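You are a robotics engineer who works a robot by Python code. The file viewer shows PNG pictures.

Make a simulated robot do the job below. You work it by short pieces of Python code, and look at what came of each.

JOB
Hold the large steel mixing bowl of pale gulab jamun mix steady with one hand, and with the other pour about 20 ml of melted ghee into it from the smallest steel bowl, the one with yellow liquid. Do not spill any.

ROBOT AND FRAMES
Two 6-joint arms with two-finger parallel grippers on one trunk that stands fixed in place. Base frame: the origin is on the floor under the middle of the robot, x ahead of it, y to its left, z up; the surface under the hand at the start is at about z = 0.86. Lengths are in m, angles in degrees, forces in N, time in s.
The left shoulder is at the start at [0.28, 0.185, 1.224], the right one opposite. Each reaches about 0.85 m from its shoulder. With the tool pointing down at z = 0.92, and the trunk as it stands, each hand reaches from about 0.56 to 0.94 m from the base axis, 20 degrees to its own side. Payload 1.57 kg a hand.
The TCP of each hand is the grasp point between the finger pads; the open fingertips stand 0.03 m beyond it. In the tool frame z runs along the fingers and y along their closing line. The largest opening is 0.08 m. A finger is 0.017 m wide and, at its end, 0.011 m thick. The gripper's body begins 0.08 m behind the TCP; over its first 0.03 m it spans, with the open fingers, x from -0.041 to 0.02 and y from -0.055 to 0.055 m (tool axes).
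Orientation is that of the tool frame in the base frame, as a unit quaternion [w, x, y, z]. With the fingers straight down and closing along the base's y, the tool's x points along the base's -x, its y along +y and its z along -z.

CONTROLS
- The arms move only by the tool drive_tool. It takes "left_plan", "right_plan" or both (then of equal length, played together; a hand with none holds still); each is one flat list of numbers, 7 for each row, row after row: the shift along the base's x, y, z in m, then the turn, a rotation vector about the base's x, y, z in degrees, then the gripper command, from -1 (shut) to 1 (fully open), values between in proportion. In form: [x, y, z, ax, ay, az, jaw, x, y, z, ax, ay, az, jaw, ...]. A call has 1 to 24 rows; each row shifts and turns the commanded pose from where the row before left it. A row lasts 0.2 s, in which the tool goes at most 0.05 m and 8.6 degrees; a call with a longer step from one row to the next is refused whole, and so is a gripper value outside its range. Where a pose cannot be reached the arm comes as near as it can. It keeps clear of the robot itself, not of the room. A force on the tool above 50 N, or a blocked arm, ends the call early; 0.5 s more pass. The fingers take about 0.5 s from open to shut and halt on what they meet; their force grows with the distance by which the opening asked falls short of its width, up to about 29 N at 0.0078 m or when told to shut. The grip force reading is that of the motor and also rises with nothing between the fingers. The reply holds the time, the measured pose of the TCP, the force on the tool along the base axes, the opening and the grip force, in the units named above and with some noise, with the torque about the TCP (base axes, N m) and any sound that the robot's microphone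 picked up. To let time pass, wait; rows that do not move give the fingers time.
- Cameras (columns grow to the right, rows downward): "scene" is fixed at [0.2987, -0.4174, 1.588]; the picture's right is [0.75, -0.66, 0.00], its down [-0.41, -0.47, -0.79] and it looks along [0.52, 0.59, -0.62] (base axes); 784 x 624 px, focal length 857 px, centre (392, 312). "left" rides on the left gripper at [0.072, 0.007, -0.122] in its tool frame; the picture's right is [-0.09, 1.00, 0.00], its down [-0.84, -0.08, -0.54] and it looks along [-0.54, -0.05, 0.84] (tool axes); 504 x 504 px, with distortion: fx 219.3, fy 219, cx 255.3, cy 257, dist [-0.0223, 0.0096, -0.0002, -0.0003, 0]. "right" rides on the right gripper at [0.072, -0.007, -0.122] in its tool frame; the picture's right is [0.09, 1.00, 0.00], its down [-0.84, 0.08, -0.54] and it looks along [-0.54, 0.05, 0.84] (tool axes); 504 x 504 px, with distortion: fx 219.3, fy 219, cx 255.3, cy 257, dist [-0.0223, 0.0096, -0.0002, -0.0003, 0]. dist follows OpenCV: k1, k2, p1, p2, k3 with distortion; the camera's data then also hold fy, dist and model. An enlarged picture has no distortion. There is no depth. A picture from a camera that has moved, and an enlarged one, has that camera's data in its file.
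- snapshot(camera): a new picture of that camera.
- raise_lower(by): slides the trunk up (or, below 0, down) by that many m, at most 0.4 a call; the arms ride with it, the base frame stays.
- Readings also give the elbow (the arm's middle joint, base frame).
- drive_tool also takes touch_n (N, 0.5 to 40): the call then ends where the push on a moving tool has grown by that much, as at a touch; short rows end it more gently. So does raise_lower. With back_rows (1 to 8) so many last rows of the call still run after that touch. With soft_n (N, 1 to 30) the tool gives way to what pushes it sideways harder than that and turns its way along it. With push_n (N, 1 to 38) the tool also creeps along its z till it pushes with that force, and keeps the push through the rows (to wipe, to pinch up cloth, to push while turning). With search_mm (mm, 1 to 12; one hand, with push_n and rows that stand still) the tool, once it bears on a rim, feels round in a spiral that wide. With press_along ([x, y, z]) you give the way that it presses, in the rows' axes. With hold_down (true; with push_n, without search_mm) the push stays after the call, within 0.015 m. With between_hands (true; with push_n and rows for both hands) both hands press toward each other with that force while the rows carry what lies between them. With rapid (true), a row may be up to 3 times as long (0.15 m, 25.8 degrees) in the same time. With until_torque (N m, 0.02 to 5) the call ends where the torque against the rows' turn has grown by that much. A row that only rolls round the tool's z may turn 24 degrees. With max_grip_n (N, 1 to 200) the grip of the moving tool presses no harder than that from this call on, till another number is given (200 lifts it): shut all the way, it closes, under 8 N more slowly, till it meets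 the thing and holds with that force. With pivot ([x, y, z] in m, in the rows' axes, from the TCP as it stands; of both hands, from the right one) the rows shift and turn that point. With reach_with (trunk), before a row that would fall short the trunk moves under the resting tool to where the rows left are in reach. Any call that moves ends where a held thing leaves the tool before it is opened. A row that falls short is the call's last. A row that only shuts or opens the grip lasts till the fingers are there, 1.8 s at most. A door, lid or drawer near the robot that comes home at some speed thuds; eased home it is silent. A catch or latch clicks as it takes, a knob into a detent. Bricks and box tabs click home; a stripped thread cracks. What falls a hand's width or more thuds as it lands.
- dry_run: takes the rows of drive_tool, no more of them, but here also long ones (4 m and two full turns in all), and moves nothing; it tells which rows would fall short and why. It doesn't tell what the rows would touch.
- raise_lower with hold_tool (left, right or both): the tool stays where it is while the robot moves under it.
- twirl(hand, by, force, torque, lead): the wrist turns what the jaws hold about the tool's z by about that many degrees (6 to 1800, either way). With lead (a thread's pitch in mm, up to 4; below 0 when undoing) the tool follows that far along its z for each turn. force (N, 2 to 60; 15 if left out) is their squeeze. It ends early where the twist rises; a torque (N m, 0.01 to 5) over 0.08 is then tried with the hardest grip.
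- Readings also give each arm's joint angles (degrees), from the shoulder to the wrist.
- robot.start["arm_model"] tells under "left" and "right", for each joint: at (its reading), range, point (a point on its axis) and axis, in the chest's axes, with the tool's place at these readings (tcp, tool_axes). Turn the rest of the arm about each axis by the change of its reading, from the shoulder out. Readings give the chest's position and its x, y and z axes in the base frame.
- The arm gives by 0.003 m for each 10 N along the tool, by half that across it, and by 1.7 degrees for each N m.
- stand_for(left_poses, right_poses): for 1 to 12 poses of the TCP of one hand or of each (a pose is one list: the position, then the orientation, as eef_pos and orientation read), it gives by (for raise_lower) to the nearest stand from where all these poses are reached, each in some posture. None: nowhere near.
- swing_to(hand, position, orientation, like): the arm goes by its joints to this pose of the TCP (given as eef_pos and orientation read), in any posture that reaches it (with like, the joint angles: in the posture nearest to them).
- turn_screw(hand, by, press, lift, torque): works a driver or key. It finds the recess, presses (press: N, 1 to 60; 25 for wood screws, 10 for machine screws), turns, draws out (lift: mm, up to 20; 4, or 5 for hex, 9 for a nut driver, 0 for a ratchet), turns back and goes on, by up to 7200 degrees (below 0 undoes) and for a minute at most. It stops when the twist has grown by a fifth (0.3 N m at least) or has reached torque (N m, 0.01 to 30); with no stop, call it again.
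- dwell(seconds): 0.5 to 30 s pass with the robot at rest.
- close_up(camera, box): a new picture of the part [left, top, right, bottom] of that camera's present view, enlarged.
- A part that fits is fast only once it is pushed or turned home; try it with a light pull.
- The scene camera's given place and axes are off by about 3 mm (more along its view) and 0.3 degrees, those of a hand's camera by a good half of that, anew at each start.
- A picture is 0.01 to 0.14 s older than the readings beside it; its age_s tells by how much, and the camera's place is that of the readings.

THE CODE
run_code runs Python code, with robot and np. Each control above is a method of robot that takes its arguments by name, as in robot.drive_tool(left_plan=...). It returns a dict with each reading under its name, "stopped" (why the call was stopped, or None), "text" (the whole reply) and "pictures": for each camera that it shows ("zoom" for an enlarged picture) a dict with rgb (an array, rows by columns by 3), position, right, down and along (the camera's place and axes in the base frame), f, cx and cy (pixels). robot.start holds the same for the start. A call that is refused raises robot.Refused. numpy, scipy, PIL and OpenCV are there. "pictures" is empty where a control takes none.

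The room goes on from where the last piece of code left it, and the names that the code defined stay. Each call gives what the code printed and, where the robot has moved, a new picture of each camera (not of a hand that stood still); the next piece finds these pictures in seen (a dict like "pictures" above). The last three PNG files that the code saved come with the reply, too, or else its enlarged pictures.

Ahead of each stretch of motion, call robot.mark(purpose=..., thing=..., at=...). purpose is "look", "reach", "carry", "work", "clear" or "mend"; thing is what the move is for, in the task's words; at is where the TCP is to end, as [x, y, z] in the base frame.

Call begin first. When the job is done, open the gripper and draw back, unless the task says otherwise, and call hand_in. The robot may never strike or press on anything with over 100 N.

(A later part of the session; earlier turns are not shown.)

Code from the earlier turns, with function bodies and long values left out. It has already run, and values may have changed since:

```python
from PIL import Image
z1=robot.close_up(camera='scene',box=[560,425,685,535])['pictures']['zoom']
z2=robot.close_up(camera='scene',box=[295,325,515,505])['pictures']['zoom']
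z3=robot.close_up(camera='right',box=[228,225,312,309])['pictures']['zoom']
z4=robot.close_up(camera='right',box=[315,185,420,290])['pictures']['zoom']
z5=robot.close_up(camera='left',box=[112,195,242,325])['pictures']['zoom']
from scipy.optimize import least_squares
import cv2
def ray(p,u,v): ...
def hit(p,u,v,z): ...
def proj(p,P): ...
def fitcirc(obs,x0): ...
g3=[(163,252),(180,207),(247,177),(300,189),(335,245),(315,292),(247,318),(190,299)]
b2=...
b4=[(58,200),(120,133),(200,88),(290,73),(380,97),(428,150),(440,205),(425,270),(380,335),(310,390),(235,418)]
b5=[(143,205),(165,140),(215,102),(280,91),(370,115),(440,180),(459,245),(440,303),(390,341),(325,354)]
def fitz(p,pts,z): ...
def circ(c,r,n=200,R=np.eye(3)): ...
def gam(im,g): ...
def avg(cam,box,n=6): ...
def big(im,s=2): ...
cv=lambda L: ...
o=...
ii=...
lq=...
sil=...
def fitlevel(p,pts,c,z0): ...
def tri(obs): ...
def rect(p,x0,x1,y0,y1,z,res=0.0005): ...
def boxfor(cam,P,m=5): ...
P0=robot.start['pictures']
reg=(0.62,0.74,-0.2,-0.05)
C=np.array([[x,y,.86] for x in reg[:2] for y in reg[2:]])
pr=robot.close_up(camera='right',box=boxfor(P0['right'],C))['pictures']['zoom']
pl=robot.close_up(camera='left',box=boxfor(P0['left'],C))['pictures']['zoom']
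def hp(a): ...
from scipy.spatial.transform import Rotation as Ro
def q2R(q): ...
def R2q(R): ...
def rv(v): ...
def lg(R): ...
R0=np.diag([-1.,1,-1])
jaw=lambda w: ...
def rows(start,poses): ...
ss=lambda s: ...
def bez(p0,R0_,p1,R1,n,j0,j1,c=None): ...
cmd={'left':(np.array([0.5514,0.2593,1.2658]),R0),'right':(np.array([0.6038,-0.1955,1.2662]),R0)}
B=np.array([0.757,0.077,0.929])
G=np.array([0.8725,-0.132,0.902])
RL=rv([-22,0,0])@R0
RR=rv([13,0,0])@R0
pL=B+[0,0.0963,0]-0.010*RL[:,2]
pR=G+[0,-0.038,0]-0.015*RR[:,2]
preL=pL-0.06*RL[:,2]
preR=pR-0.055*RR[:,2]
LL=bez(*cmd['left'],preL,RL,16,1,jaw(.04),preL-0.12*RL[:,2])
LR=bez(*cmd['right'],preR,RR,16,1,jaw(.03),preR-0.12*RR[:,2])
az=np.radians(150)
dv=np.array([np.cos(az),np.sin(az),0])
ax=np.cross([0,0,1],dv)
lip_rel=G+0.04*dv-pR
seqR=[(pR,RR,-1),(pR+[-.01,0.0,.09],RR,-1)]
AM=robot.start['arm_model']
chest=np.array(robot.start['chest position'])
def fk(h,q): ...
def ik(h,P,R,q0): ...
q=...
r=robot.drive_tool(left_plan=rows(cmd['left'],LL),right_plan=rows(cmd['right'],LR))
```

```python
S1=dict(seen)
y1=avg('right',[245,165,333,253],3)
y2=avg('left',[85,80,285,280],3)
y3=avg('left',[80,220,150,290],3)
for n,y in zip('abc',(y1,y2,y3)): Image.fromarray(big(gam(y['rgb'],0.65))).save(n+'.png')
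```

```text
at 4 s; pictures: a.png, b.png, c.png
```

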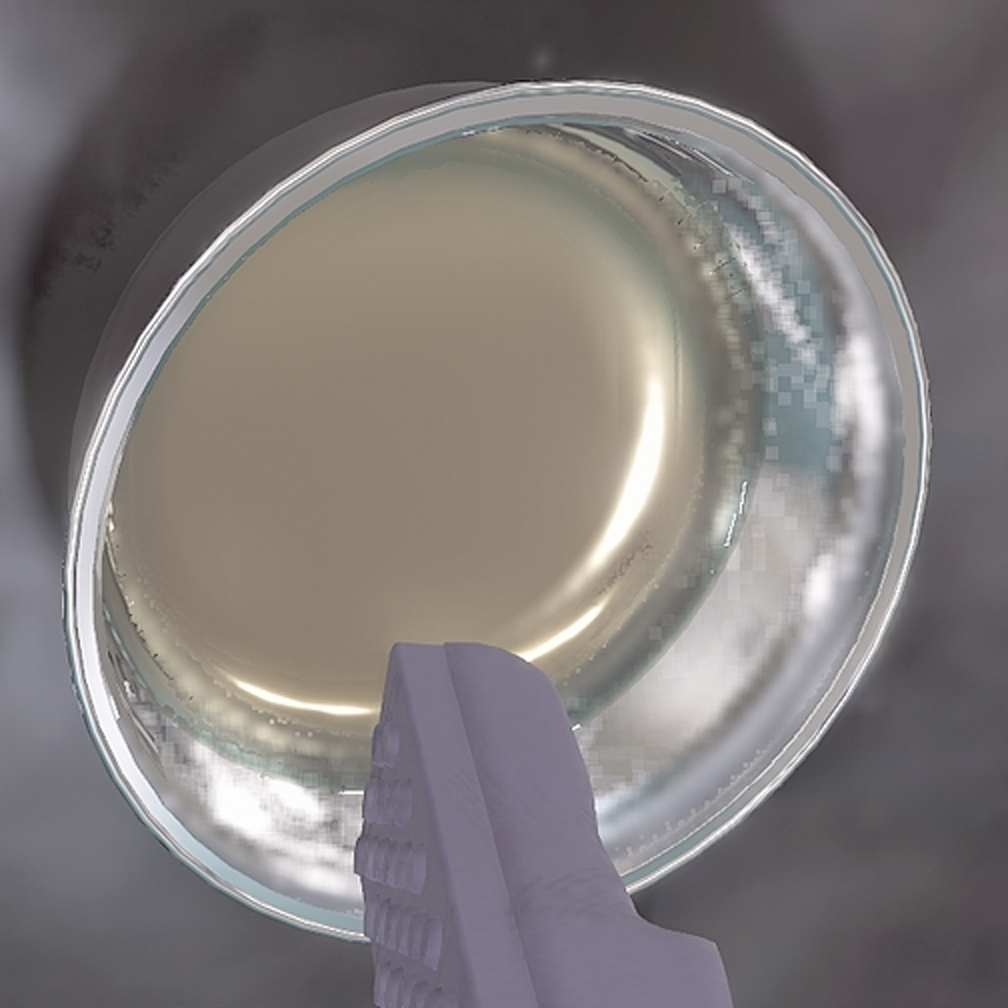

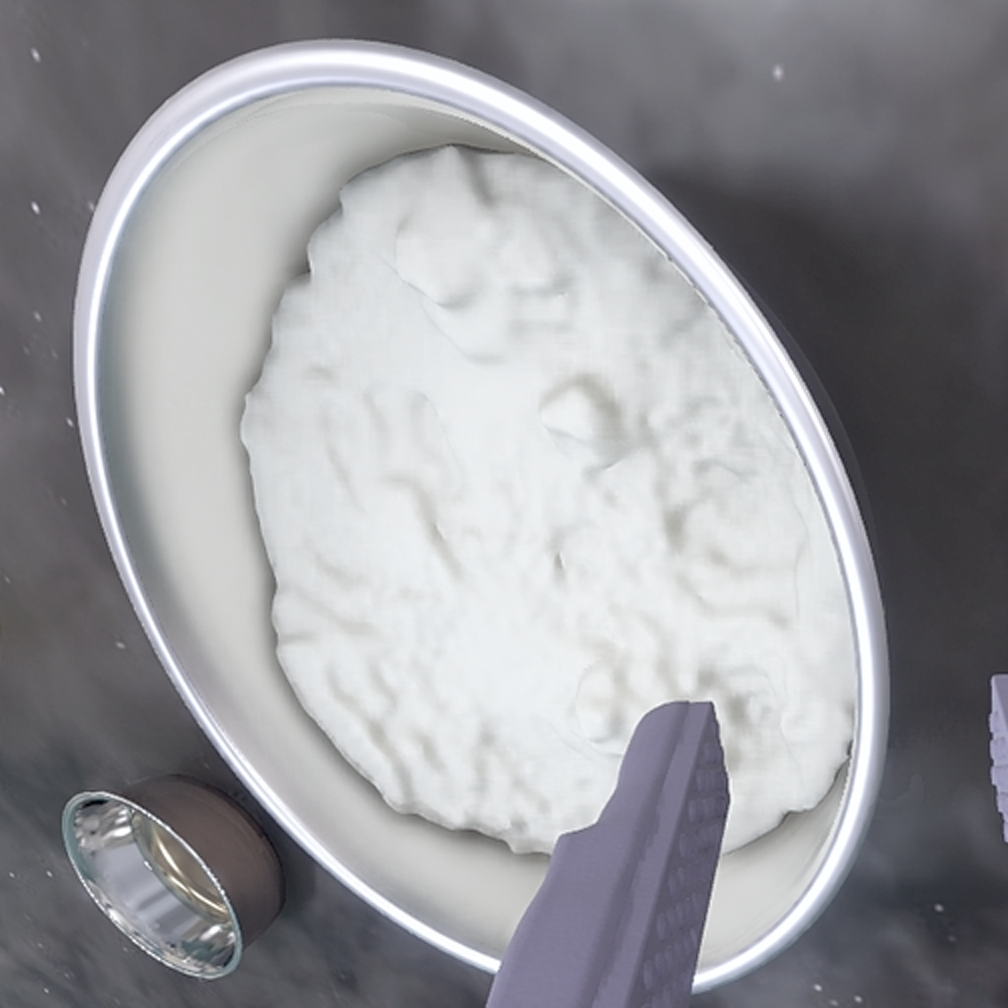

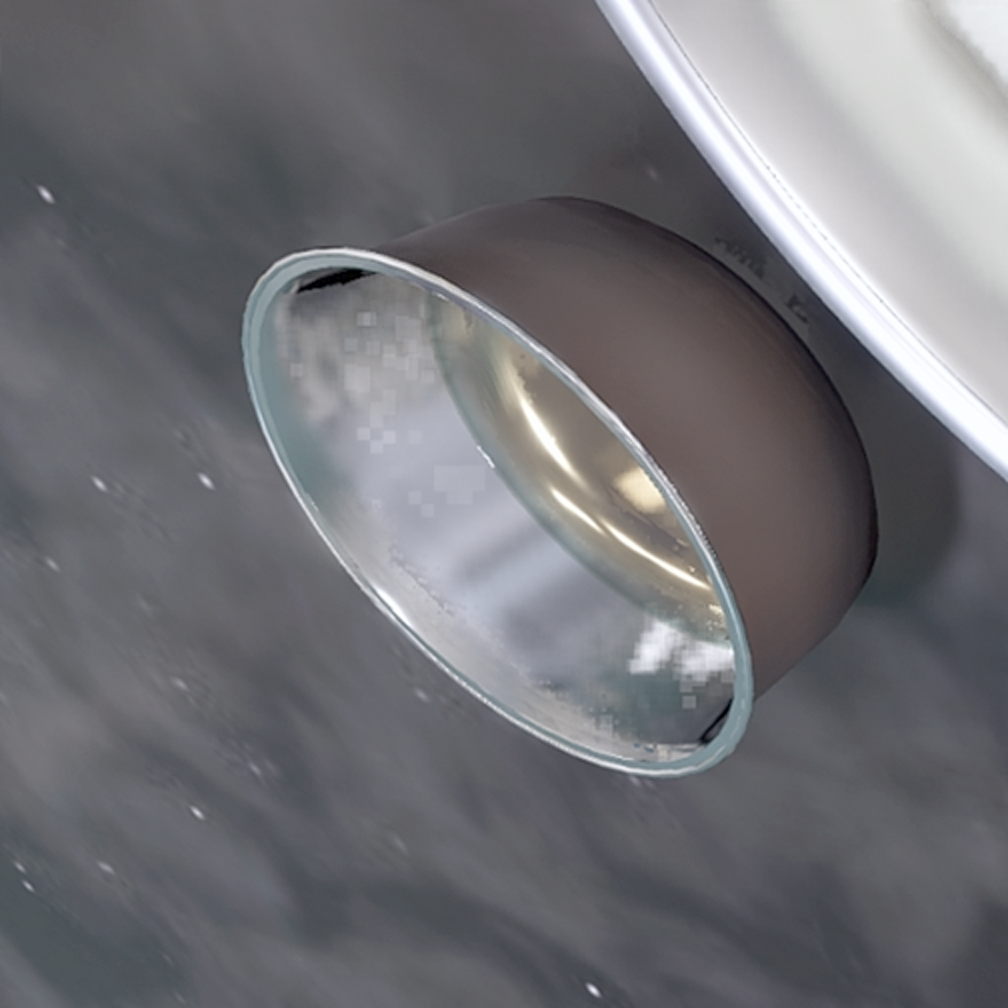

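```python
h2=lambda L:[(u/2,v/2) for u,v in L]
o1=h2([(62,600),(72,500),(108,395),(170,290),(250,205),(350,138),(460,94),(570,79),(680,93),(780,137),(860,213),(912,315),(932,430),(922,540),(882,650),(815,750),(720,842),(635,895),(360,941),(270,921),(180,863),(110,777),(72,685)])
i1=h2([(100,600),(108,510),(140,410),(195,315),(270,235),(360,174),(465,135),(570,122),(670,133),(760,172),(835,245),(885,335),(903,440)])
l1=h2([(520,127),(580,142),(640,172),(690,215),(735,285),(760,370),(760,440),(747,500),(727,555),(690,620),(640,678),(580,727),(350,793),(280,779),(210,745),(160,700),(120,635),(105,580)])
o3=h2([(243,345),(255,285),(290,254),(335,246),(400,259),(480,302),(560,361),(640,440),(705,535),(745,630),(753,700),(735,750),(690,775),(640,775),(560,748),(480,700),(400,630),(330,545),(275,455),(250,390)])
l3=h2([(428,300),(437,355),(460,412),(487,460),(540,527),(600,585),(660,622),(720,645)])
s3=h2([(380,246),(450,217),(510,202),(560,196),(610,205),(680,235),(750,285),(810,350),(855,425),(877,500),(877,555),(862,590),(830,635),(790,672),(760,695)])
ob=h2([(74,340),(85,235),(130,140),(210,70),(330,39),(450,62),(570,122),(690,228),(790,365),(860,520),(888,680),(875,800),(830,905),(770,962),(700,992),(490,972),(380,918),(270,820),(175,690),(110,550),(80,430)])
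ib=h2([(104,340),(118,250),(160,170),(230,113),(330,89),(440,108),(550,163),(665,258),(760,385),(825,530),(853,680),(845,790),(805,890)])
for z in (0.896,0.898,0.9,0.902,0.904):
    print(z,fitz(y1,o1,z)[0],fitz(z3,g3,z)[0],fitz(y3,o3,z)[0],fitz(z1,o,z)[0])
for z in (0.924,0.926,0.928,0.93):
    print(z,fitz(y2,ob,z),fitz(y2,ib,z),fitz(z5,b5,z)[0],fitz(z4,b4,z)[0])
zr=0.9
c1=fitz(y1,o1,zr)[0];c3=fitz(y3,o3,zr)[0]
print(fitz(y1,i1,zr),fitlevel(y1,i1,c1,.9));print(fitlevel(y1,l1,c1,.88));print(fitlevel(y3,l3,c3,.88))
for z in np.arange(0.9,0.858,-0.002):
    r_=[np.hypot(*(hit(y3,u,v,z)[:2]-c3[:2])) for u,v in s3]; print(round(z,3),round(min(r_),4),np.argmin(r_))
print('speck',tri([(y1,542/2,58/2),(z3,145+515/4,130+81/4)]))
Rm=q2R(r['right_orientation']);pm=np.array(r['right_eef_pos'])
print('tip px',2*proj(y1,pm+Rm@[0.0085,0.0146,0.03]),2*proj(y2,np.array(r['left_eef_pos'])+q2R(r['left_orientation'])@[0.0085,-0.0196,0.03]))
print('lump',tri([(y2,570/2,400/2),(z2,252,357)]))
```

```text
0.896 [ 0.8784 -0.1345  0.0395] [ 0.8765 -0.1311  0.0397] [ 0.8767 -0.1366  0.0406] [ 0.874  -0.1276  0.0403]
0.898 [ 0.8776 -0.1354  0.0391] [ 0.8751 -0.1314  0.0396] [ 0.8749 -0.1329  0.0402] [ 0.8724 -0.1284  0.0402]
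0.9 [ 0.8768 -0.1363  0.0387] [ 0.8737 -0.1317  0.0394] [ 0.873  -0.1292  0.0398] [ 0.8707 -0.1293  0.0401]
0.902 [ 0.876  -0.1372  0.0383] [ 0.8724 -0.132   0.0392] [ 0.8712 -0.1254  0.0394] [ 0.869  -0.1301  0.04  ]
0.904 [ 0.8752 -0.1381  0.0379] [ 0.871  -0.1323  0.0391] [ 0.8694 -0.1217  0.0391] [ 0.8674 -0.131   0.0399]
0.924 (array([0.7588, 0.0716, 0.1029]), np.float64(1.53)) (array([0.7584, 0.0723, 0.0956]), np.float64(0.81)) [0.76   0.0747 0.101 ] [0.7591 0.0801 0.1007]
0.926 (array([0.758 , 0.0735, 0.1017]), np.float64(1.52)) (array([0.7576, 0.0742, 0.0945]), np.float64(0.8)) [0.7588 0.0756 0.1006] [0.7582 0.0789 0.1002]
0.928 (array([0.7572, 0.0755, 0.1006]), np.float64(1.5)) (array([0.7568, 0.0762, 0.0934]), np.float64(0.79)) [0.7576 0.0764 0.1002] [0.7572 0.0777 0.0998]
0.93 (array([0.7564, 0.0775, 0.0994]), np.float64(1.48)) (array([0.756 , 0.0782, 0.0924]), np.float64(0.78)) [0.7564 0.0772 0.0997] [0.7562 0.0765 0.0994]
(array([ 0.8769, -0.1362,  0.0358]), np.float64(0.21)) (array([0.90014761, 0.03573025]), array([-0.1, -0.1,  0. ,  0.2,  0.2,  0.1, -0.1, -0.2, -0.1,  0. , -0.1,
        0.1,  0.1]))
(array([0.8818571 , 0.03146966]), array([-0.4, -0.5, -0.5, -0.5, -0.5, -0.2, -0.1, -0.2, -0.2, -0.1, -0.1,
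       -0. ,  0.5,  0.5,  0.7,  0.7,  0.6,  0.3]))
(array([0.88039861, 0.03219812]), array([-0. , -0.3, -0.4, -0.2, -0. ,  0.7,  0.2,  0.1]))
0.9 0.0407 14
0.898 0.039 14
0.896 0.0375 14
0.894 0.0365 14
0.892 0.0358 14
0.89 0.0356 14
0.888 0.0358 14
0.886 0.0355 13
0.884 0.0354 13
0.882 0.0351 1
0.88 0.0349 12
0.878 0.0345 12
0.876 0.0338 2
0.874 0.0332 11
0.872 0.0324 11
0.87 0.0306 9
0.868 0.028 7
0.866 0.0246 7
0.864 0.0213 7
0.862 0.0179 7
0.86 0.0146 7
0.858 0.0113 7
speck (array([ 0.84561699, -0.12163909,  0.85577044]), [array([2.8, 2.6]), array([-1., -1.])])
tip px [[374.42086124 606.53663502]] [[743.19590336 704.79379674]]
lump (array([0.71522905, 0.10062535, 0.90204408]), [array([ 0.5, -2.9]), array([ 3.1, -1.9])])
at 4 s; pictures: none, as the robot has not moved
```

```python
f1=avg('right',[210,190,310,290],2);f2=avg('left',[200,180,310,290],2)
for n,y,h in (('a',f1,'right'),('b',f2,'left')):
    im=big(gam(y['rgb'],0.55)).copy()
    Rm=q2R(r[h+'_orientation']);pm=np.array(r[h+'_eef_pos']);w=r[h+'_gripper_width']/2
    print(h,y['position'],S1[h]['position'],Rm.T@(y['position']-pm),Rm.T@y['along'],Rm.T@y['right'])
    for s in (-1,1):
        for x in (-.0085,.0085):
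            uv=2*proj(y,[pm+Rm@[x,s*w,z] for z in (.03,.02,.01,0,-.01,-.02)])
            for u in uv: cv2.circle(im,tuple(int(a) for a in u),3,(255,255,0) if x>0 else (0,255,0),-1)
    Image.fromarray(im).save(n+'.png')
print(y1['position'])
```

```text
right [ 0.8013 -0.2207  1.087 ] [ 0.8013 -0.2207  1.087 ] [ 0.06995438 -0.00804828 -0.12215322] [-0.5388792   0.05159938  0.8408254 ] [9.54800412e-02 9.95413298e-01 1.65676802e-04]
left [0.6859 0.2497 1.1033] [0.6859 0.2497 1.1033] [ 0.07118989  0.00331827 -0.12106782] [-0.5403542  -0.05035316  0.83981295] [-9.28304258e-02  9.95712233e-01 -4.00523403e-05]
[ 0.8013 -0.2207  1.087 ]
at 4 s; pictures: a.png, b.png
```

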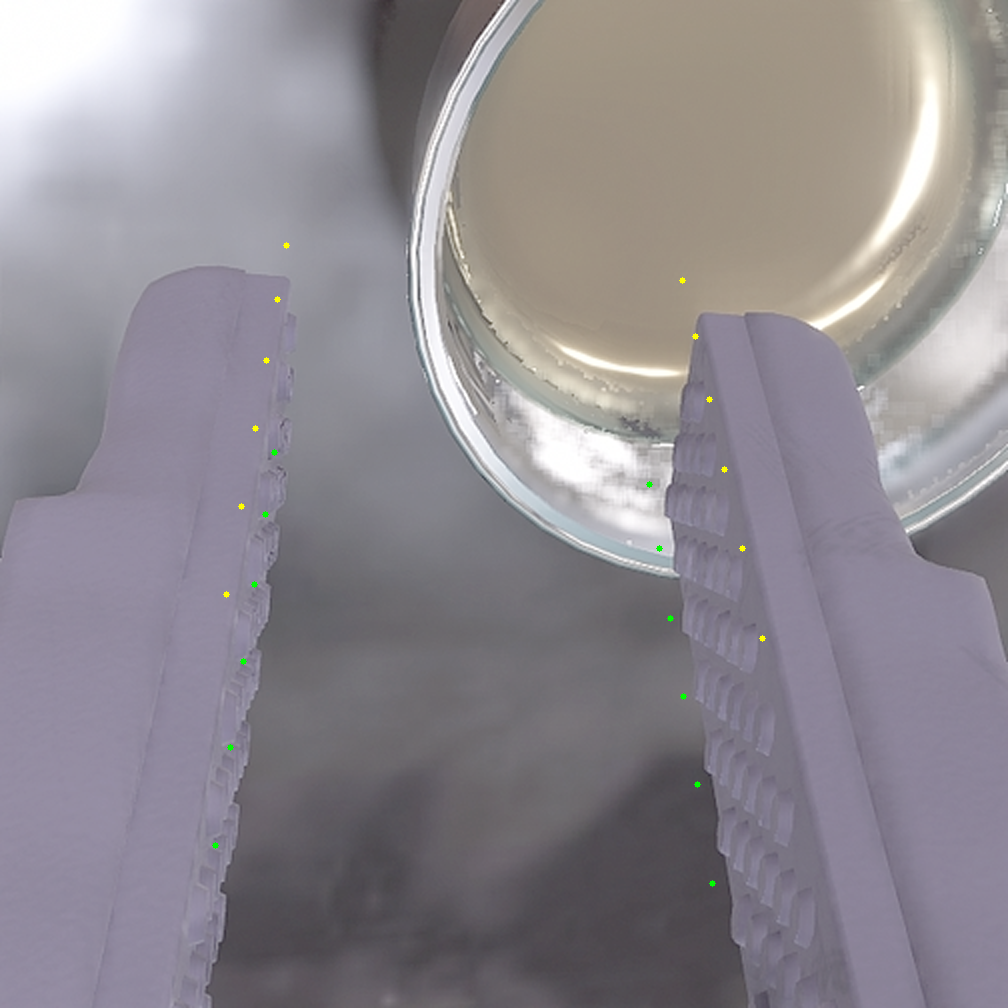

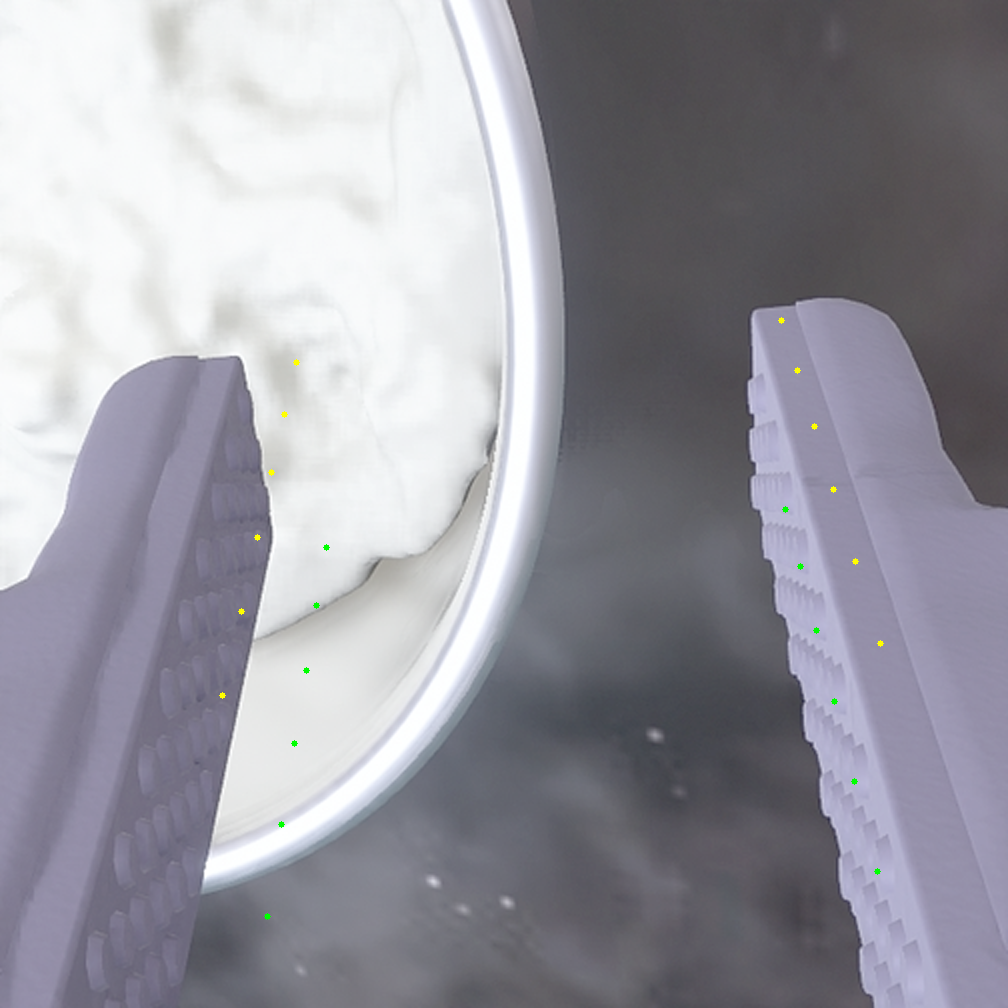

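```python
def adj(p,e):
    A=np.c_[p['right'],p['down'],p['along']];q=dict(p);q['position']=p['position']+A@e[:3]/1000
    A2=A@rv(e[3:]);q['right'],q['down'],q['along']=A2.T;return q
MOUNT={'right':np.array([.072,-.007,-.122]),'left':np.array([.072,.007,-.122])}
CAX={h:R0.T@np.c_[P0[h]['right'],P0[h]['down'],P0[h]['along']] for h in MOUNT}
def toolpose(p,h):
    R=np.c_[p['right'],p['down'],p['along']]@CAX[h].T;R=Ro.from_matrix(R).as_matrix();return p['position']-R@MOUNT[h],R
def torus(p,pts,c,Rr,tube,sign=1,n=np.array([0,0,1.])):
    out=[]
    for u,v in pts:
        d=ray(p,u,v);t=(c-p['position'])@n/(d@n);h=p['position']+t*d-c;rr=np.linalg.norm(h);e=h/rr
        k=abs(d@n)/np.hypot(d@n,d@e);out.append((rr-Rr)*k-sign*tube)
    return np.array(out)*1000
# counter specks matched between the views
def specks(p):
    g=cv2.cvtColor(p['rgb'],cv2.COLOR_RGB2GRAY).astype(np.float32);a=cv2.GaussianBlur(g,(0,0),1.2);m=cv2.medianBlur(g.astype(np.uint8),21).astype(np.float32);d=a-m
    mx=cv2.dilate(d,np.ones((15,15)));L=[]
    for v,u in zip(*np.where((d==mx)&(d>25)&(m<80))):
        if 8<u<g.shape[1]-9 and 8<v<g.shape[0]-9:
            w=np.clip(d[v-4:v+5,u-4:u+5]-d[v,u]*.4,0,None);k=np.arange(-4,5);L.append((u+(w.sum(0)@k)/w.sum(),v+(w.sum(1)@k)/w.sum()))
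    return L
pr2=robot.close_up(camera='right',box=[60,0,260,200])['pictures']['zoom'];pr3=robot.close_up(camera='right',box=[240,0,440,200])['pictures']['zoom'];pr4=robot.close_up(camera='right',box=[290,150,450,310])['pictures']['zoom']
pl2=robot.close_up(camera='left',box=[0,80,150,230])['pictures']['zoom']
ps2=robot.close_up(camera='scene',box=[520,440,750,624])['pictures']['zoom']
views=[('scene',z1),('scene',z2),('scene',ps2),('right',z3),('right',z4),('right',pr),('right',pr2),('right',pr3),('right',pr4),('left',z5),('left',pl),('left',y2),('left',y3),('left',pl2)]
allp=[(c,p,uv,hit(p,*uv,.863)[:2]) for c,p in views for uv in specks(p)]
from scipy.cluster.hierarchy import fclusterdata
lab=fclusterdata(np.array([a[3] for a in allp]),0.009,'distance',method='complete')
tracks=[]
for l in set(lab):
    T=[allp[i] for i in np.where(lab==l)[0]]
    if len({tuple(t[1]['position']) for t in T})>=3 and len({id(t[1]) for t in T})==len(T): tracks.append(T)
print(len(allp),len(tracks))
def resBA(x):
    E={'scene':x[:6],'right':x[6:12],'left':x[12:18]};g=x[18:22];b=x[22:26];zt=x[26]
    o_=[x[:6]/[3,3,5,.3,.3,.3],x[6:12]/[1.7,1.7,2.5,.17,.17,.17],x[12:18]/[1.7,1.7,2.5,.17,.17,.17]]
    for c,p,pts,s in (('scene',z1,o,.8),('right',z3,g3,.8),('right',y1,o1,.5),('left',y3,o3,.6)): o_.append(torus(adj(p,E[c]),pts,g[:3],g[3],.0007)/s)
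    for c,p,pts,s in (('scene',z2,b2,1),('right',z4,b4,1),('left',z5,b5,1),('left',y2,ob,.7)): o_.append(torus(adj(p,E[c]),pts,b[:3],b[3],.003)/s)
    for h,p,tips in (('right',f1,[(289,278),(700,314)]),('left',f2,[(241,357),(753,310)])):
        P,R=toolpose(p,h);o_.append((2*proj(adj(p,E[h]),[P+R@[.0085,s*r[h+'_gripper_width']/2,.03] for s in (-1,1)]).mean(0)-np.mean(tips,0))/[6,12])
    for T in tracks:
        H=np.array([hit(adj(p,E[c]),*uv,zt)[:2] for c,p,uv,_ in T]);o_.append(((H-np.median(H,0))*1000/.7).ravel())
    return np.concatenate(o_)
s=least_squares(resBA,np.r_[np.zeros(18),.875,-.134,.898,.039,.757,.076,.928,.097,.863],loss='soft_l1',x_scale=np.r_[[1,1,1,.1,.1,.1]*3,[.001]*9],max_nfev=40)
X=s.x;print(np.round(X[:18].reshape(3,6),2),np.round(X[18:],4),np.median(np.abs(s.fun)),s.cost)
print(toolpose(y1,'right')[0],toolpose(y2,'left')[0])
```

```text
295 15
[[ 1.39  0.65 -0.6  -0.07  0.48  0.26]
 [-0.42 -0.36 -4.91 -0.03 -0.45  0.17]
 [ 0.01  1.67  1.78  0.1  -0.09  0.18]] [ 0.8771 -0.1362  0.896   0.0394  0.7586  0.0753  0.9266  0.097   0.8625] 0.21282491205093232 50.65116684771723
[ 0.87300229 -0.18642371  0.96952269] [0.75771786 0.19690592 0.9929733 ]
at 4 s; pictures: 030_zoom.png, 031_zoom.png, 032_zoom.png
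```

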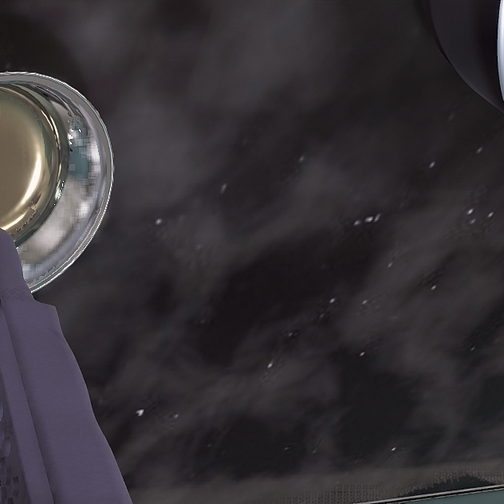

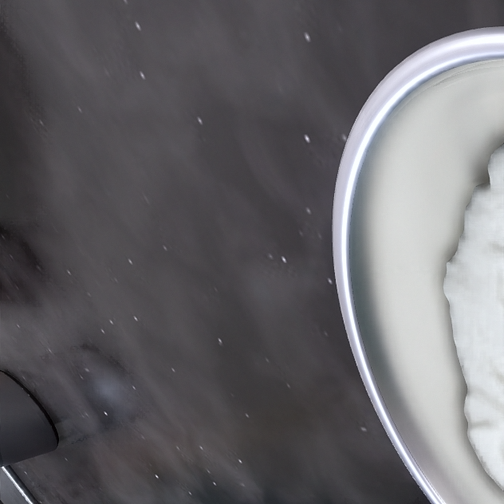

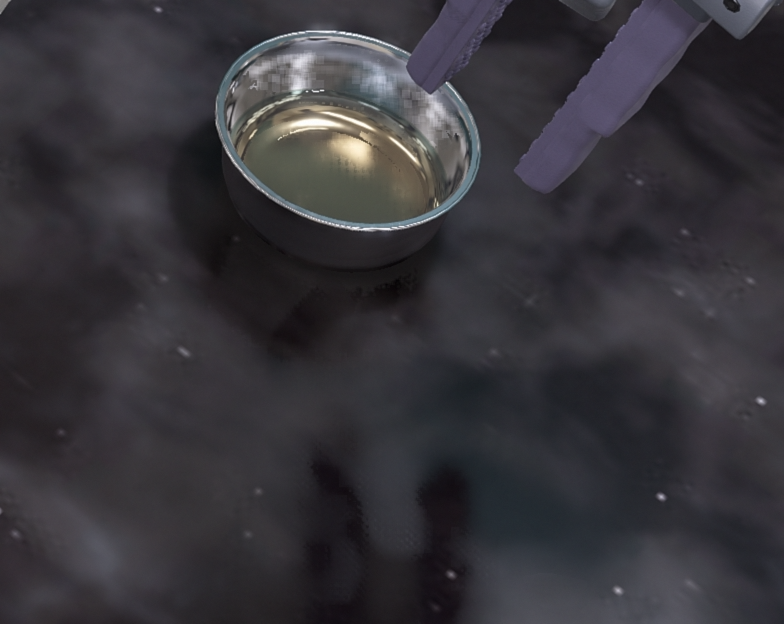

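```python
E={'scene':X[:6],'right':X[6:12],'left':X[12:18]}
G=np.array([0.877,-0.1358,0.8962]);B=np.array([0.7586,0.0753,0.9266])
dL=B+[0,0.0965,0]-0.010*RL[:,2]-toolpose(y2,'left')[0]
dR=G+[0,-0.038,0]-0.016*RR[:,2]-toolpose(y1,'right')[0]
pL=preL+dL;pR=preR+dR
robot.mark(purpose='reach',thing='rims of the large steel mixing bowl and of the smallest steel bowl of ghee',at=[float(x) for x in pL])
r=robot.drive_tool(left_plan=rows(cmd['left'],bez(*cmd['left'],pL,RL,6,jaw(.04),jaw(.024))),right_plan=rows(cmd['right'],bez(*cmd['right'],pR,RR,6,jaw(.03),jaw(.02))))
cmd['left']=(pL,RL);cmd['right']=(pR,RR)
print(r['text'],pL,pR)
x1=avg('right',[225,175,355,305],2);x2=avg('left',[200,180,310,290],2);x3=avg('scene',[565,425,705,537],2)
print(toolpose(x1,'right')[0],toolpose(x2,'left')[0])
for n,y in zip('abc',(x1,x2,x3)): Image.fromarray(big(gam(y['rgb'],0.65),2 if n!='c' else 1)).save(n+'.png')
```

```text
time: 5.7
left_eef_pos: [0.7581, 0.1783, 0.9368]
left_orientation: [0.001, 0.002, 0.982, -0.19]
left_ft_force: [0.3, 0.1, -0.4]
left_moment: [0.01, 0.01, 0.02]
left_gripper_width: 0.0248
left_gripper_force: 0.1
left_joint angles: [9.1, 57.3, 0.0, 89.8, 33.6, 41.6, -36.5]
left_elbow: [0.5745, 0.2317, 1.372]
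right_eef_pos: [0.8755, -0.1766, 0.9108]
right_orientation: [-0.001, 0.001, 0.994, 0.113]
right_ft_force: [1.0, 0.1, -0.6]
right_moment: [0.03, -0.02, -0.02]
right_gripper_width: 0.0211
right_gripper_force: 0.0
right_joint angles: [4.0, 79.5, 0.0, 41.3, 14.9, 61.1, -11.4]
right_elbow: [0.6082, -0.2086, 1.2502]
left joints allow a turn about the tool's z of: [130.0, -210.0]
right joints allow a turn about the tool's z of: [180.0, -160.0]
trunk travel left (down, up): [-0.819, 0.171]
chest position: [0.2807, -0.0004, 1.2243]
chest axes: [[1.0, 0.0, -0.0001], [0.0, 1.0, 0.0], [0.0001, 0.0, 1.0]] [0.75788214 0.1781626  0.9368014 ] [ 0.87649771 -0.17672208  0.91247313]
[ 0.87614234 -0.17621866  0.91154613] [0.760194   0.17648578 0.93746104]
at 6 s; pictures: scene, right, left, a.png, b.png, c.png
```

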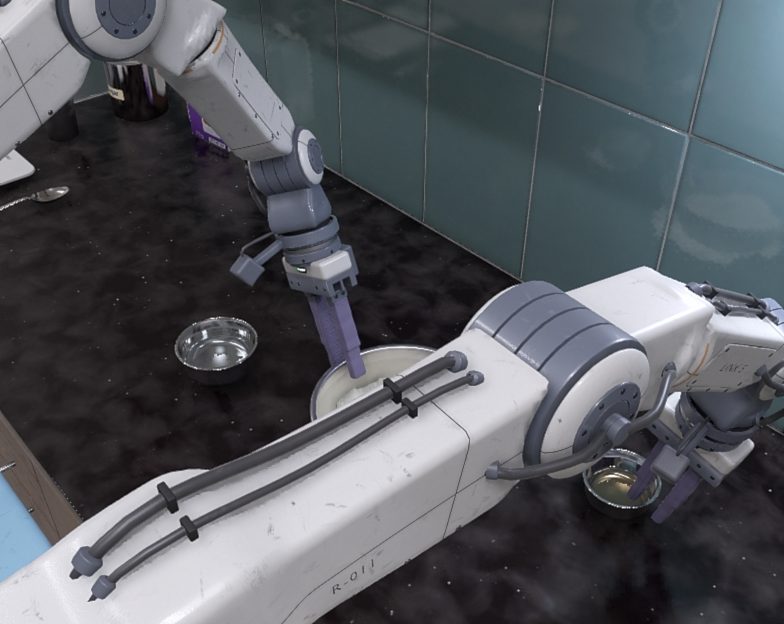

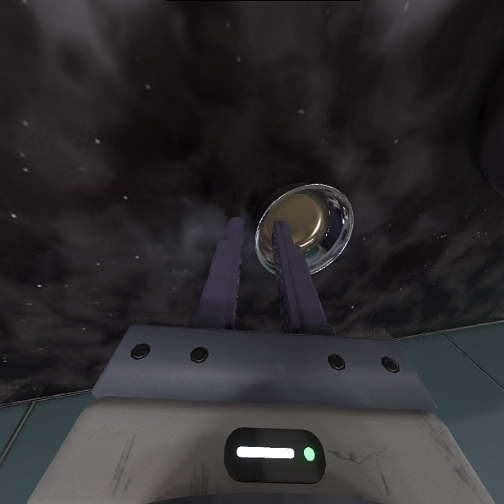

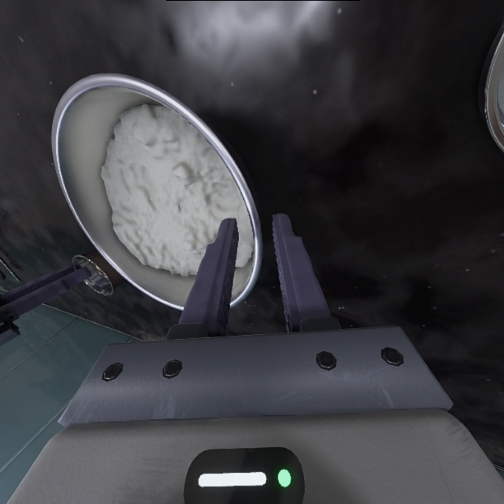

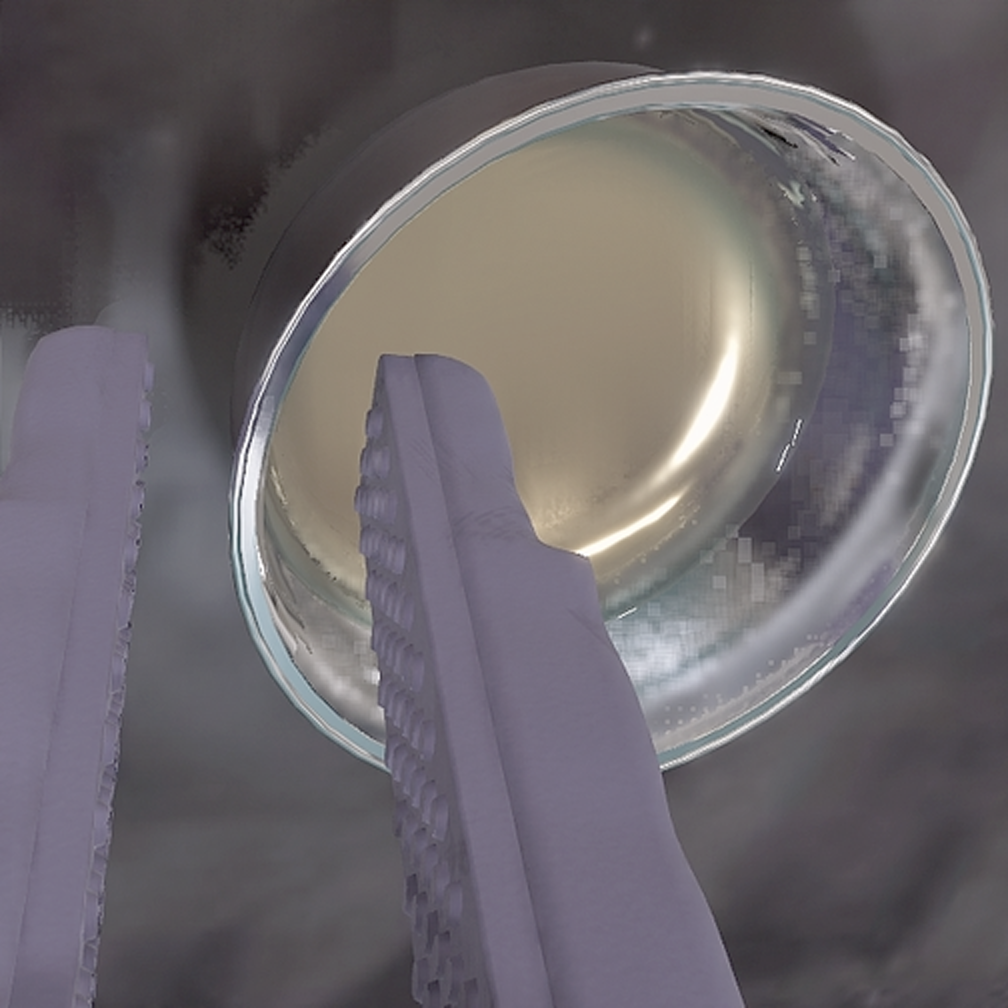

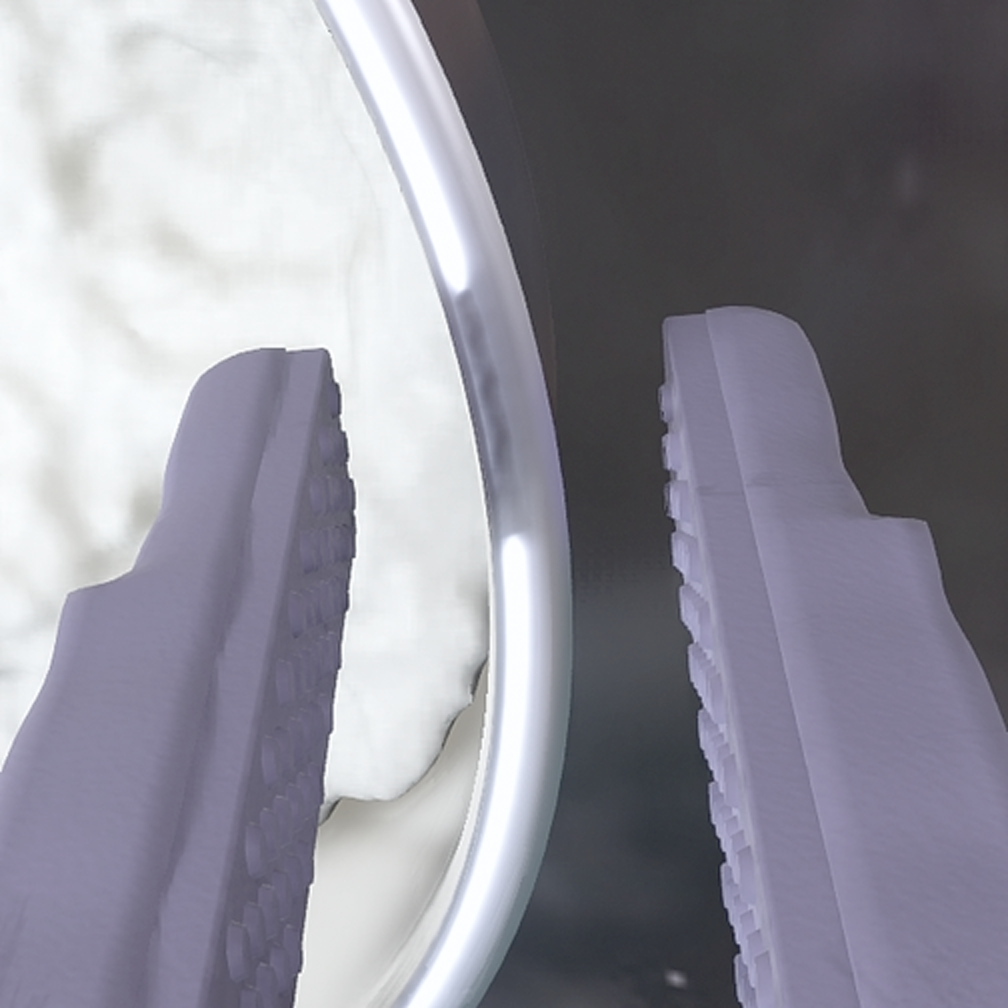

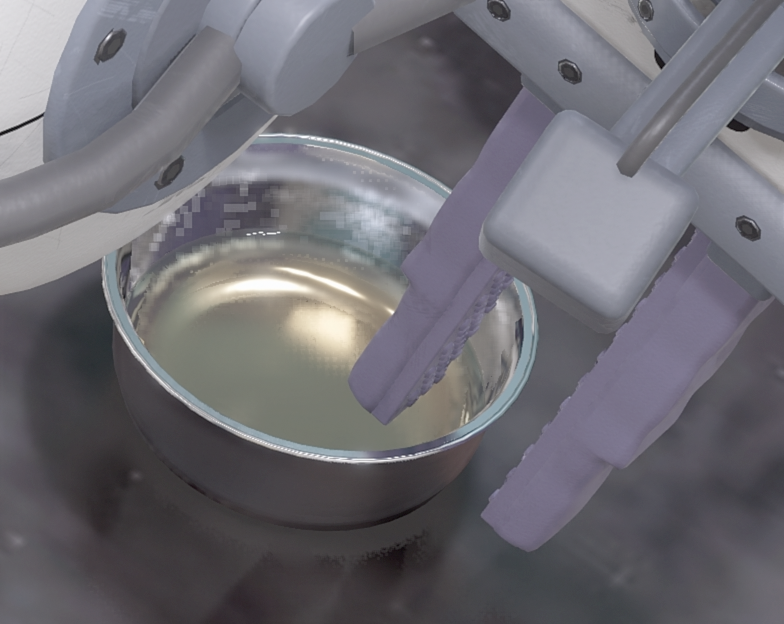

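```python
S2=dict(seen)
ox=h2([(228,520),(240,430),(280,330),(350,238),(430,167),(520,114),(620,80),(720,71),(820,88),(900,132),(962,207),(991,300),(990,400),(955,510),(890,612),(810,692),(730,745),(665,771),(385,773),(320,735),(262,667),(235,590)])
x1a=adj(x1,E['right']);x3a=adj(x3,E['scene'])
s=least_squares(lambda c:torus(x1a,ox,c,.0393,.0007),G);print(s.x,np.round(s.fun,1));Gx=s.x
P,R=toolpose(x1,'right');print('rim pinch pt in tool',R.T@(Gx+[0,-.038,0]-P))
print('inner tip',tri([(x1a,381/2,355/2),(x3a,385,424)]),P+R@[.0085,.0105,.03])
print('outer tip',tri([(x1a,148/2,334/2),(x3a,482,517)]),P+R@[.0085,-.0105,.03])
x4=avg('left',[60,240,130,310],2)
Image.fromarray(big(gam(x4['rgb'],0.65))).save('a.png')
```

```text
[ 0.87575249 -0.13549828  0.89675706] [-0.1 -0.   0.1 -0.1 -0.2 -0.1 -0.1 -0.   0.2  0.2  0.1 -0.1 -0.1 -0.1
 -0.1  0.   0.1 -0.2 -0.   0.2  0.2 -0.1]
rim pinch pt in tool [ 0.00034688 -0.00069172  0.01502232]
inner tip (array([ 0.86424767, -0.16087851,  0.89152406]), [array([-2. , -0.1]), array([-1.4, -1.8])]) [ 0.86754868 -0.1592221   0.88471767]
outer tip (array([ 0.86543338, -0.18228867,  0.88399875]), [array([-4. ,  1.3]), array([-4.2, -2.1])]) [ 0.86756262 -0.17967888  0.87997216]
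at 6 s; pictures: a.png
```

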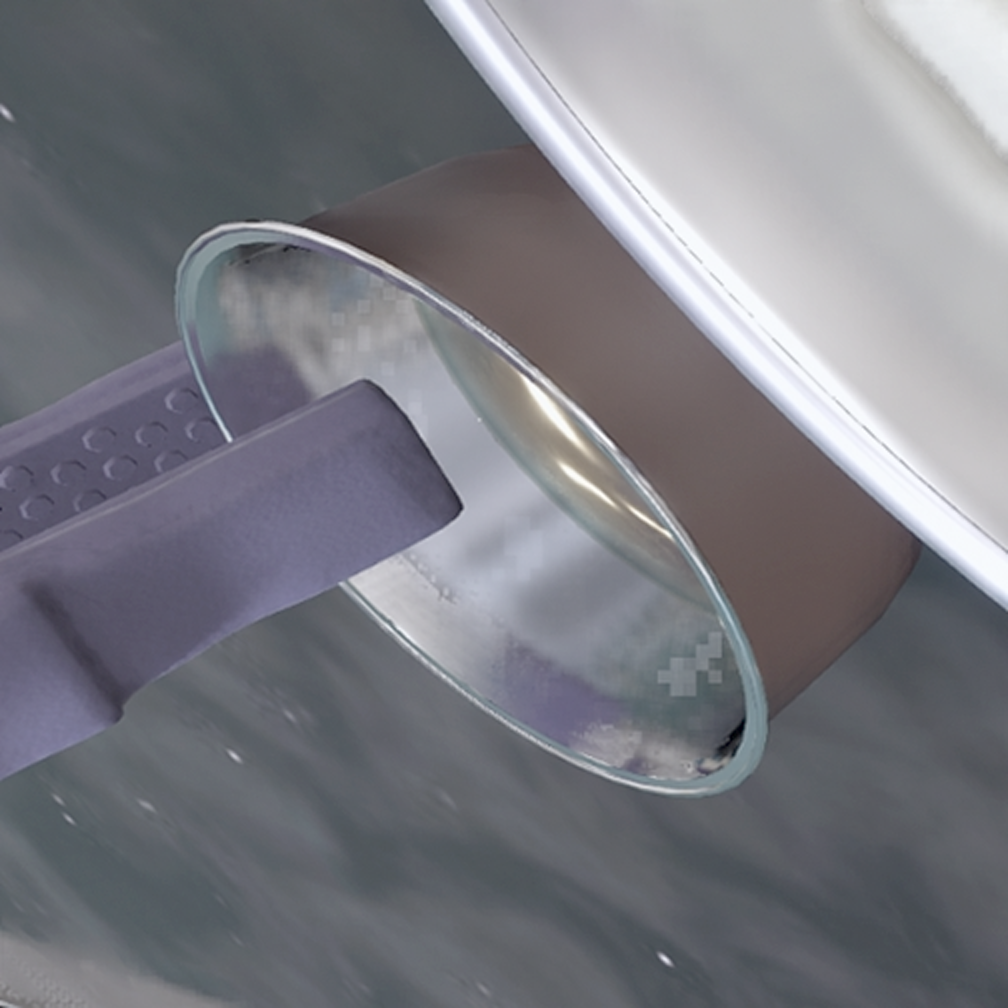

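```python
o4=h2([(175,300),(190,248),(250,222),(330,234),(420,283),(520,355),(620,450),(700,555),(755,660),(768,730),(750,778),(690,798),(600,778),(500,722),(400,642),(345,587),(228,440),(190,365)])
x4a=adj(x4,E['left'])
s=least_squares(lambda c:torus(x4a,o4,c,.0393,.0007),G);print(s.x,np.round(s.fun,1));c4=s.x
for uv in ((366,379),(463,507)):
    d=ray(x4a,uv[0]/2,uv[1]/2)
    for dy in (-0.0237+0.006,-0.0237+0.011):
        t=(c4[1]+dy-x4a['position'][1])/d[1];print(uv,np.round(x4a['position']+t*d-c4,4))
l4=h2([(418,305),(440,358),(480,420),(540,485),(600,540),(660,582),(715,612)])
print(fitlevel(x4a,l4,c4,.88))
lx=h2([(790,180),(820,260),(830,330),(822,380),(801,425),(780,470),(745,520),(700,563),(636,611),(612,624),(365,622),(320,600),(285,560)])
print(fitlevel(x1a,lx,Gx,.88))
def depth_for_r(p,pts,c,rf):
    out=[]
    for u,v in pts:
        s=least_squares(lambda d:np.hypot(*(hit(p,u,v,c[2]-d[0])[:2]-c[:2]))-rf(d[0]),[.02]);out.append(s.x[0])
    return np.round(np.array(out)*1000,1)
for nm,p,oo,ll,inn in (('z1',adj(z1,E['scene']),o,lq,ii),('y1',adj(y1,E['right']),o1,l1,i1),('y3',adj(y3,E['left']),o3,l3,None),('x4',x4a,o4,l4,None),('x1',x1a,ox,lx,None)):
    c=least_squares(lambda c:torus(p,oo,c,.0393,.0007),G).x
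    print(nm,np.round(c,4),depth_for_r(p,ll,c,lambda d:0.0335))
    if inn: print(' inner',fitz(p,inn,c[2]+.0004))
for nm,p,oo,sl in (('z1',adj(z1,E['scene']),o,sil),('y3',adj(y3,E['left']),o3,s3),('x1',x1a,ox,h2([(235,380),(250,310),(290,222),(350,157),(430,103),(520,69),(590,61),(650,66)])),('y1',adj(y1,E['right']),o1,h2([(72,470),(90,370),(130,280),(200,195),(300,125),(400,88),(470,80)]))):
    c=least_squares(lambda c:torus(p,oo,c,.0393,.0007),G).x
    print(nm,[(d,round(1000*min(np.hypot(*(hit(p,u,v,c[2]-d/1000)[:2]-c[:2])) for u,v in sl),1).item()) for d in range(4,38,2)])
```

```text
[ 0.87860848 -0.13446867  0.89628653] [ 0.1  0.1  0.   0.3 -0.2 -0.2 -0.1 -0.3 -0.2 -0.   0.2  0.   0.1 -0.
 -0.2 -0.4 -0.1 -0. ]
(366, 379) [-0.0129 -0.0177 -0.0061]
(366, 379) [-0.0152 -0.0127 -0.004 ]
(463, 507) [ 0.0066 -0.0177 -0.0074]
(463, 507) [ 0.004  -0.0127 -0.0053]
(array([0.87628246, 0.03157297]), array([ 0.5,  0.8,  0.8, -0.3, -0.4, -0.7, -0.5]))
(array([0.8765379, 0.0333829]), array([-0.3, -0.7,  0.1,  0.2, -0.6, -0.3, -0. , -0.2,  0.5,  0.6, -0.2,
        0.5,  0.4]))
z1 [ 0.8748 -0.1372  0.8986] [17.4 19.2 20.3 20.8 20.7 20.4 20.1 20.  20.5 21.1 20.6 19.4 18.6]
 inner (array([ 0.8748, -0.1372,  0.0373]), np.float64(0.5))
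y1 [ 0.8771 -0.1363  0.8963] [12.3  8.6 37.1 27.9 23.7 21.5 20.9 20.9 20.6 20.4 20.3 20.2 19.6 19.6
 19.4 19.8 14.3 14.6]
 inner (array([ 0.877 , -0.1364,  0.0369]), np.float64(0.21))
y3 [ 0.8766 -0.1357  0.8963] [20.6 20.6 20.5 20.3 20.3 19.9 20.3 20.6]
x4 [ 0.8786 -0.1345  0.8963] [20.8 20.5 20.5 20.9 21.  21.2 21.4]
x1 [ 0.8758 -0.1355  0.8968] [22.1 22.  20.3 20.2 21.1 20.7 20.4 20.6 19.8 19.6 21.1 18.4 16.9]
z1 [(4, 38.9), (6, 38.2), (8, 37.5), (10, 36.9), (12, 36.3), (14, 35.8), (16, 35.5), (18, 35.2), (20, 34.9), (22, 34.6), (24, 34.0), (26, 33.4), (28, 32.8), (30, 31.3), (32, 29.6), (34, 27.9), (36, 26.3)]
y3 [(4, 38.0), (6, 37.0), (8, 36.3), (10, 36.1), (12, 36.2), (14, 36.0), (16, 35.9), (18, 35.6), (20, 35.4), (22, 35.0), (24, 34.4), (26, 33.8), (28, 33.0), (30, 31.5), (32, 29.0), (34, 25.7), (36, 22.4)]
x1 [(4, 39.5), (6, 38.9), (8, 38.3), (10, 37.7), (12, 37.2), (14, 36.7), (16, 36.3), (18, 35.8), (20, 35.2), (22, 34.6), (24, 34.0), (26, 33.4), (28, 32.7), (30, 31.8), (32, 30.9), (34, 30.0), (36, 29.1)]
y1 [(4, 39.4), (6, 38.8), (8, 38.3), (10, 37.7), (12, 37.2), (14, 36.6), (16, 36.1), (18, 35.6), (20, 35.1), (22, 34.7), (24, 34.2), (26, 33.6), (28, 32.9), (30, 32.2), (32, 31.4), (34, 30.7), (36, 29.9)]
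at 6 s; pictures: none, as the robot has not moved
```

```python
pL2=pL+0.0007*RL[:,1];pR2=pR+0.004*RR[:,2]+[0.002,0,0]
robot.mark(purpose='work',thing='hold the large steel mixing bowl steady by its rim, and grip the smallest steel bowl of ghee',at=[float(x) for x in pL2])
r=robot.drive_tool(left_plan=rows(cmd['left'],[(pL2,RL,jaw(.018)),(pL2,RL,jaw(.013)),(pL2,RL,-1),(pL2,RL,-1),(pL2,RL,-1),(pL2,RL,-1)]),
 right_plan=rows(cmd['right'],[((pR+pR2)/2,RR,jaw(.02)),(pR2,RR,jaw(.0165)),(pR2,RR,jaw(.013)),(pR2,RR,-1),(pR2,RR,-1),(pR2,RR,-1)]))
cmd['left']=(pL2,RL);cmd['right']=(pR2,RR)
print(r['text'])
w1=avg('right',[225,175,365,315],2);w3=avg('scene',[565,425,705,537],2);w4=avg('left',[60,240,130,310],2)
for n,y in zip('abc',(w1,w4,w3)): Image.fromarray(big(gam(y['rgb'],0.65),2 if n!='c' else 1)).save(n+'.png')
```

```text
time: 7.7
left_eef_pos: [0.7586, 0.178, 0.9384]
left_orientation: [0.0, -0.004, 0.981, -0.194]
left_ft_force: [2.5, -2.7, 2.2]
left_mean force: [1.83, -1.89, 2.9]
left_moment: [-0.19, 0.09, 0.2]
left_gripper_width: 0.007
left_gripper_force: 29.2
left_joint angles: [9.5, 57.4, 0.0, 89.5, 34.1, 42.2, -36.5]
left_elbow: [0.5714, 0.2327, 1.3705]
right_eef_pos: [0.878, -0.1757, 0.9091]
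right_orientation: [-0.002, -0.001, 0.993, 0.115]
right_ft_force: [-1.3, 1.3, 1.4]
right_mean force: [-0.48, 0.38, 1.01]
right_moment: [0.13, 0.01, 0.04]
right_gripper_width: 0.0043
right_gripper_force: 29.3
right_joint angles: [4.0, 80.6, 0.0, 39.5, 15.0, 61.9, -11.4]
right_elbow: [0.6103, -0.2067, 1.2446]
left joints allow a turn about the tool's z of: [130.0, -210.0]
right joints allow a turn about the tool's z of: [180.0, -160.0]
trunk travel left (down, up): [-0.819, 0.171]
chest position: [0.2806, -0.0005, 1.2244]
chest axes: [[1.0, 0.0, 0.0], [0.0, 1.0, 0.0001], [0.0, -0.0001, 1.0]]
at 8 s; pictures: scene, right, left, a.png, b.png, c.png
```

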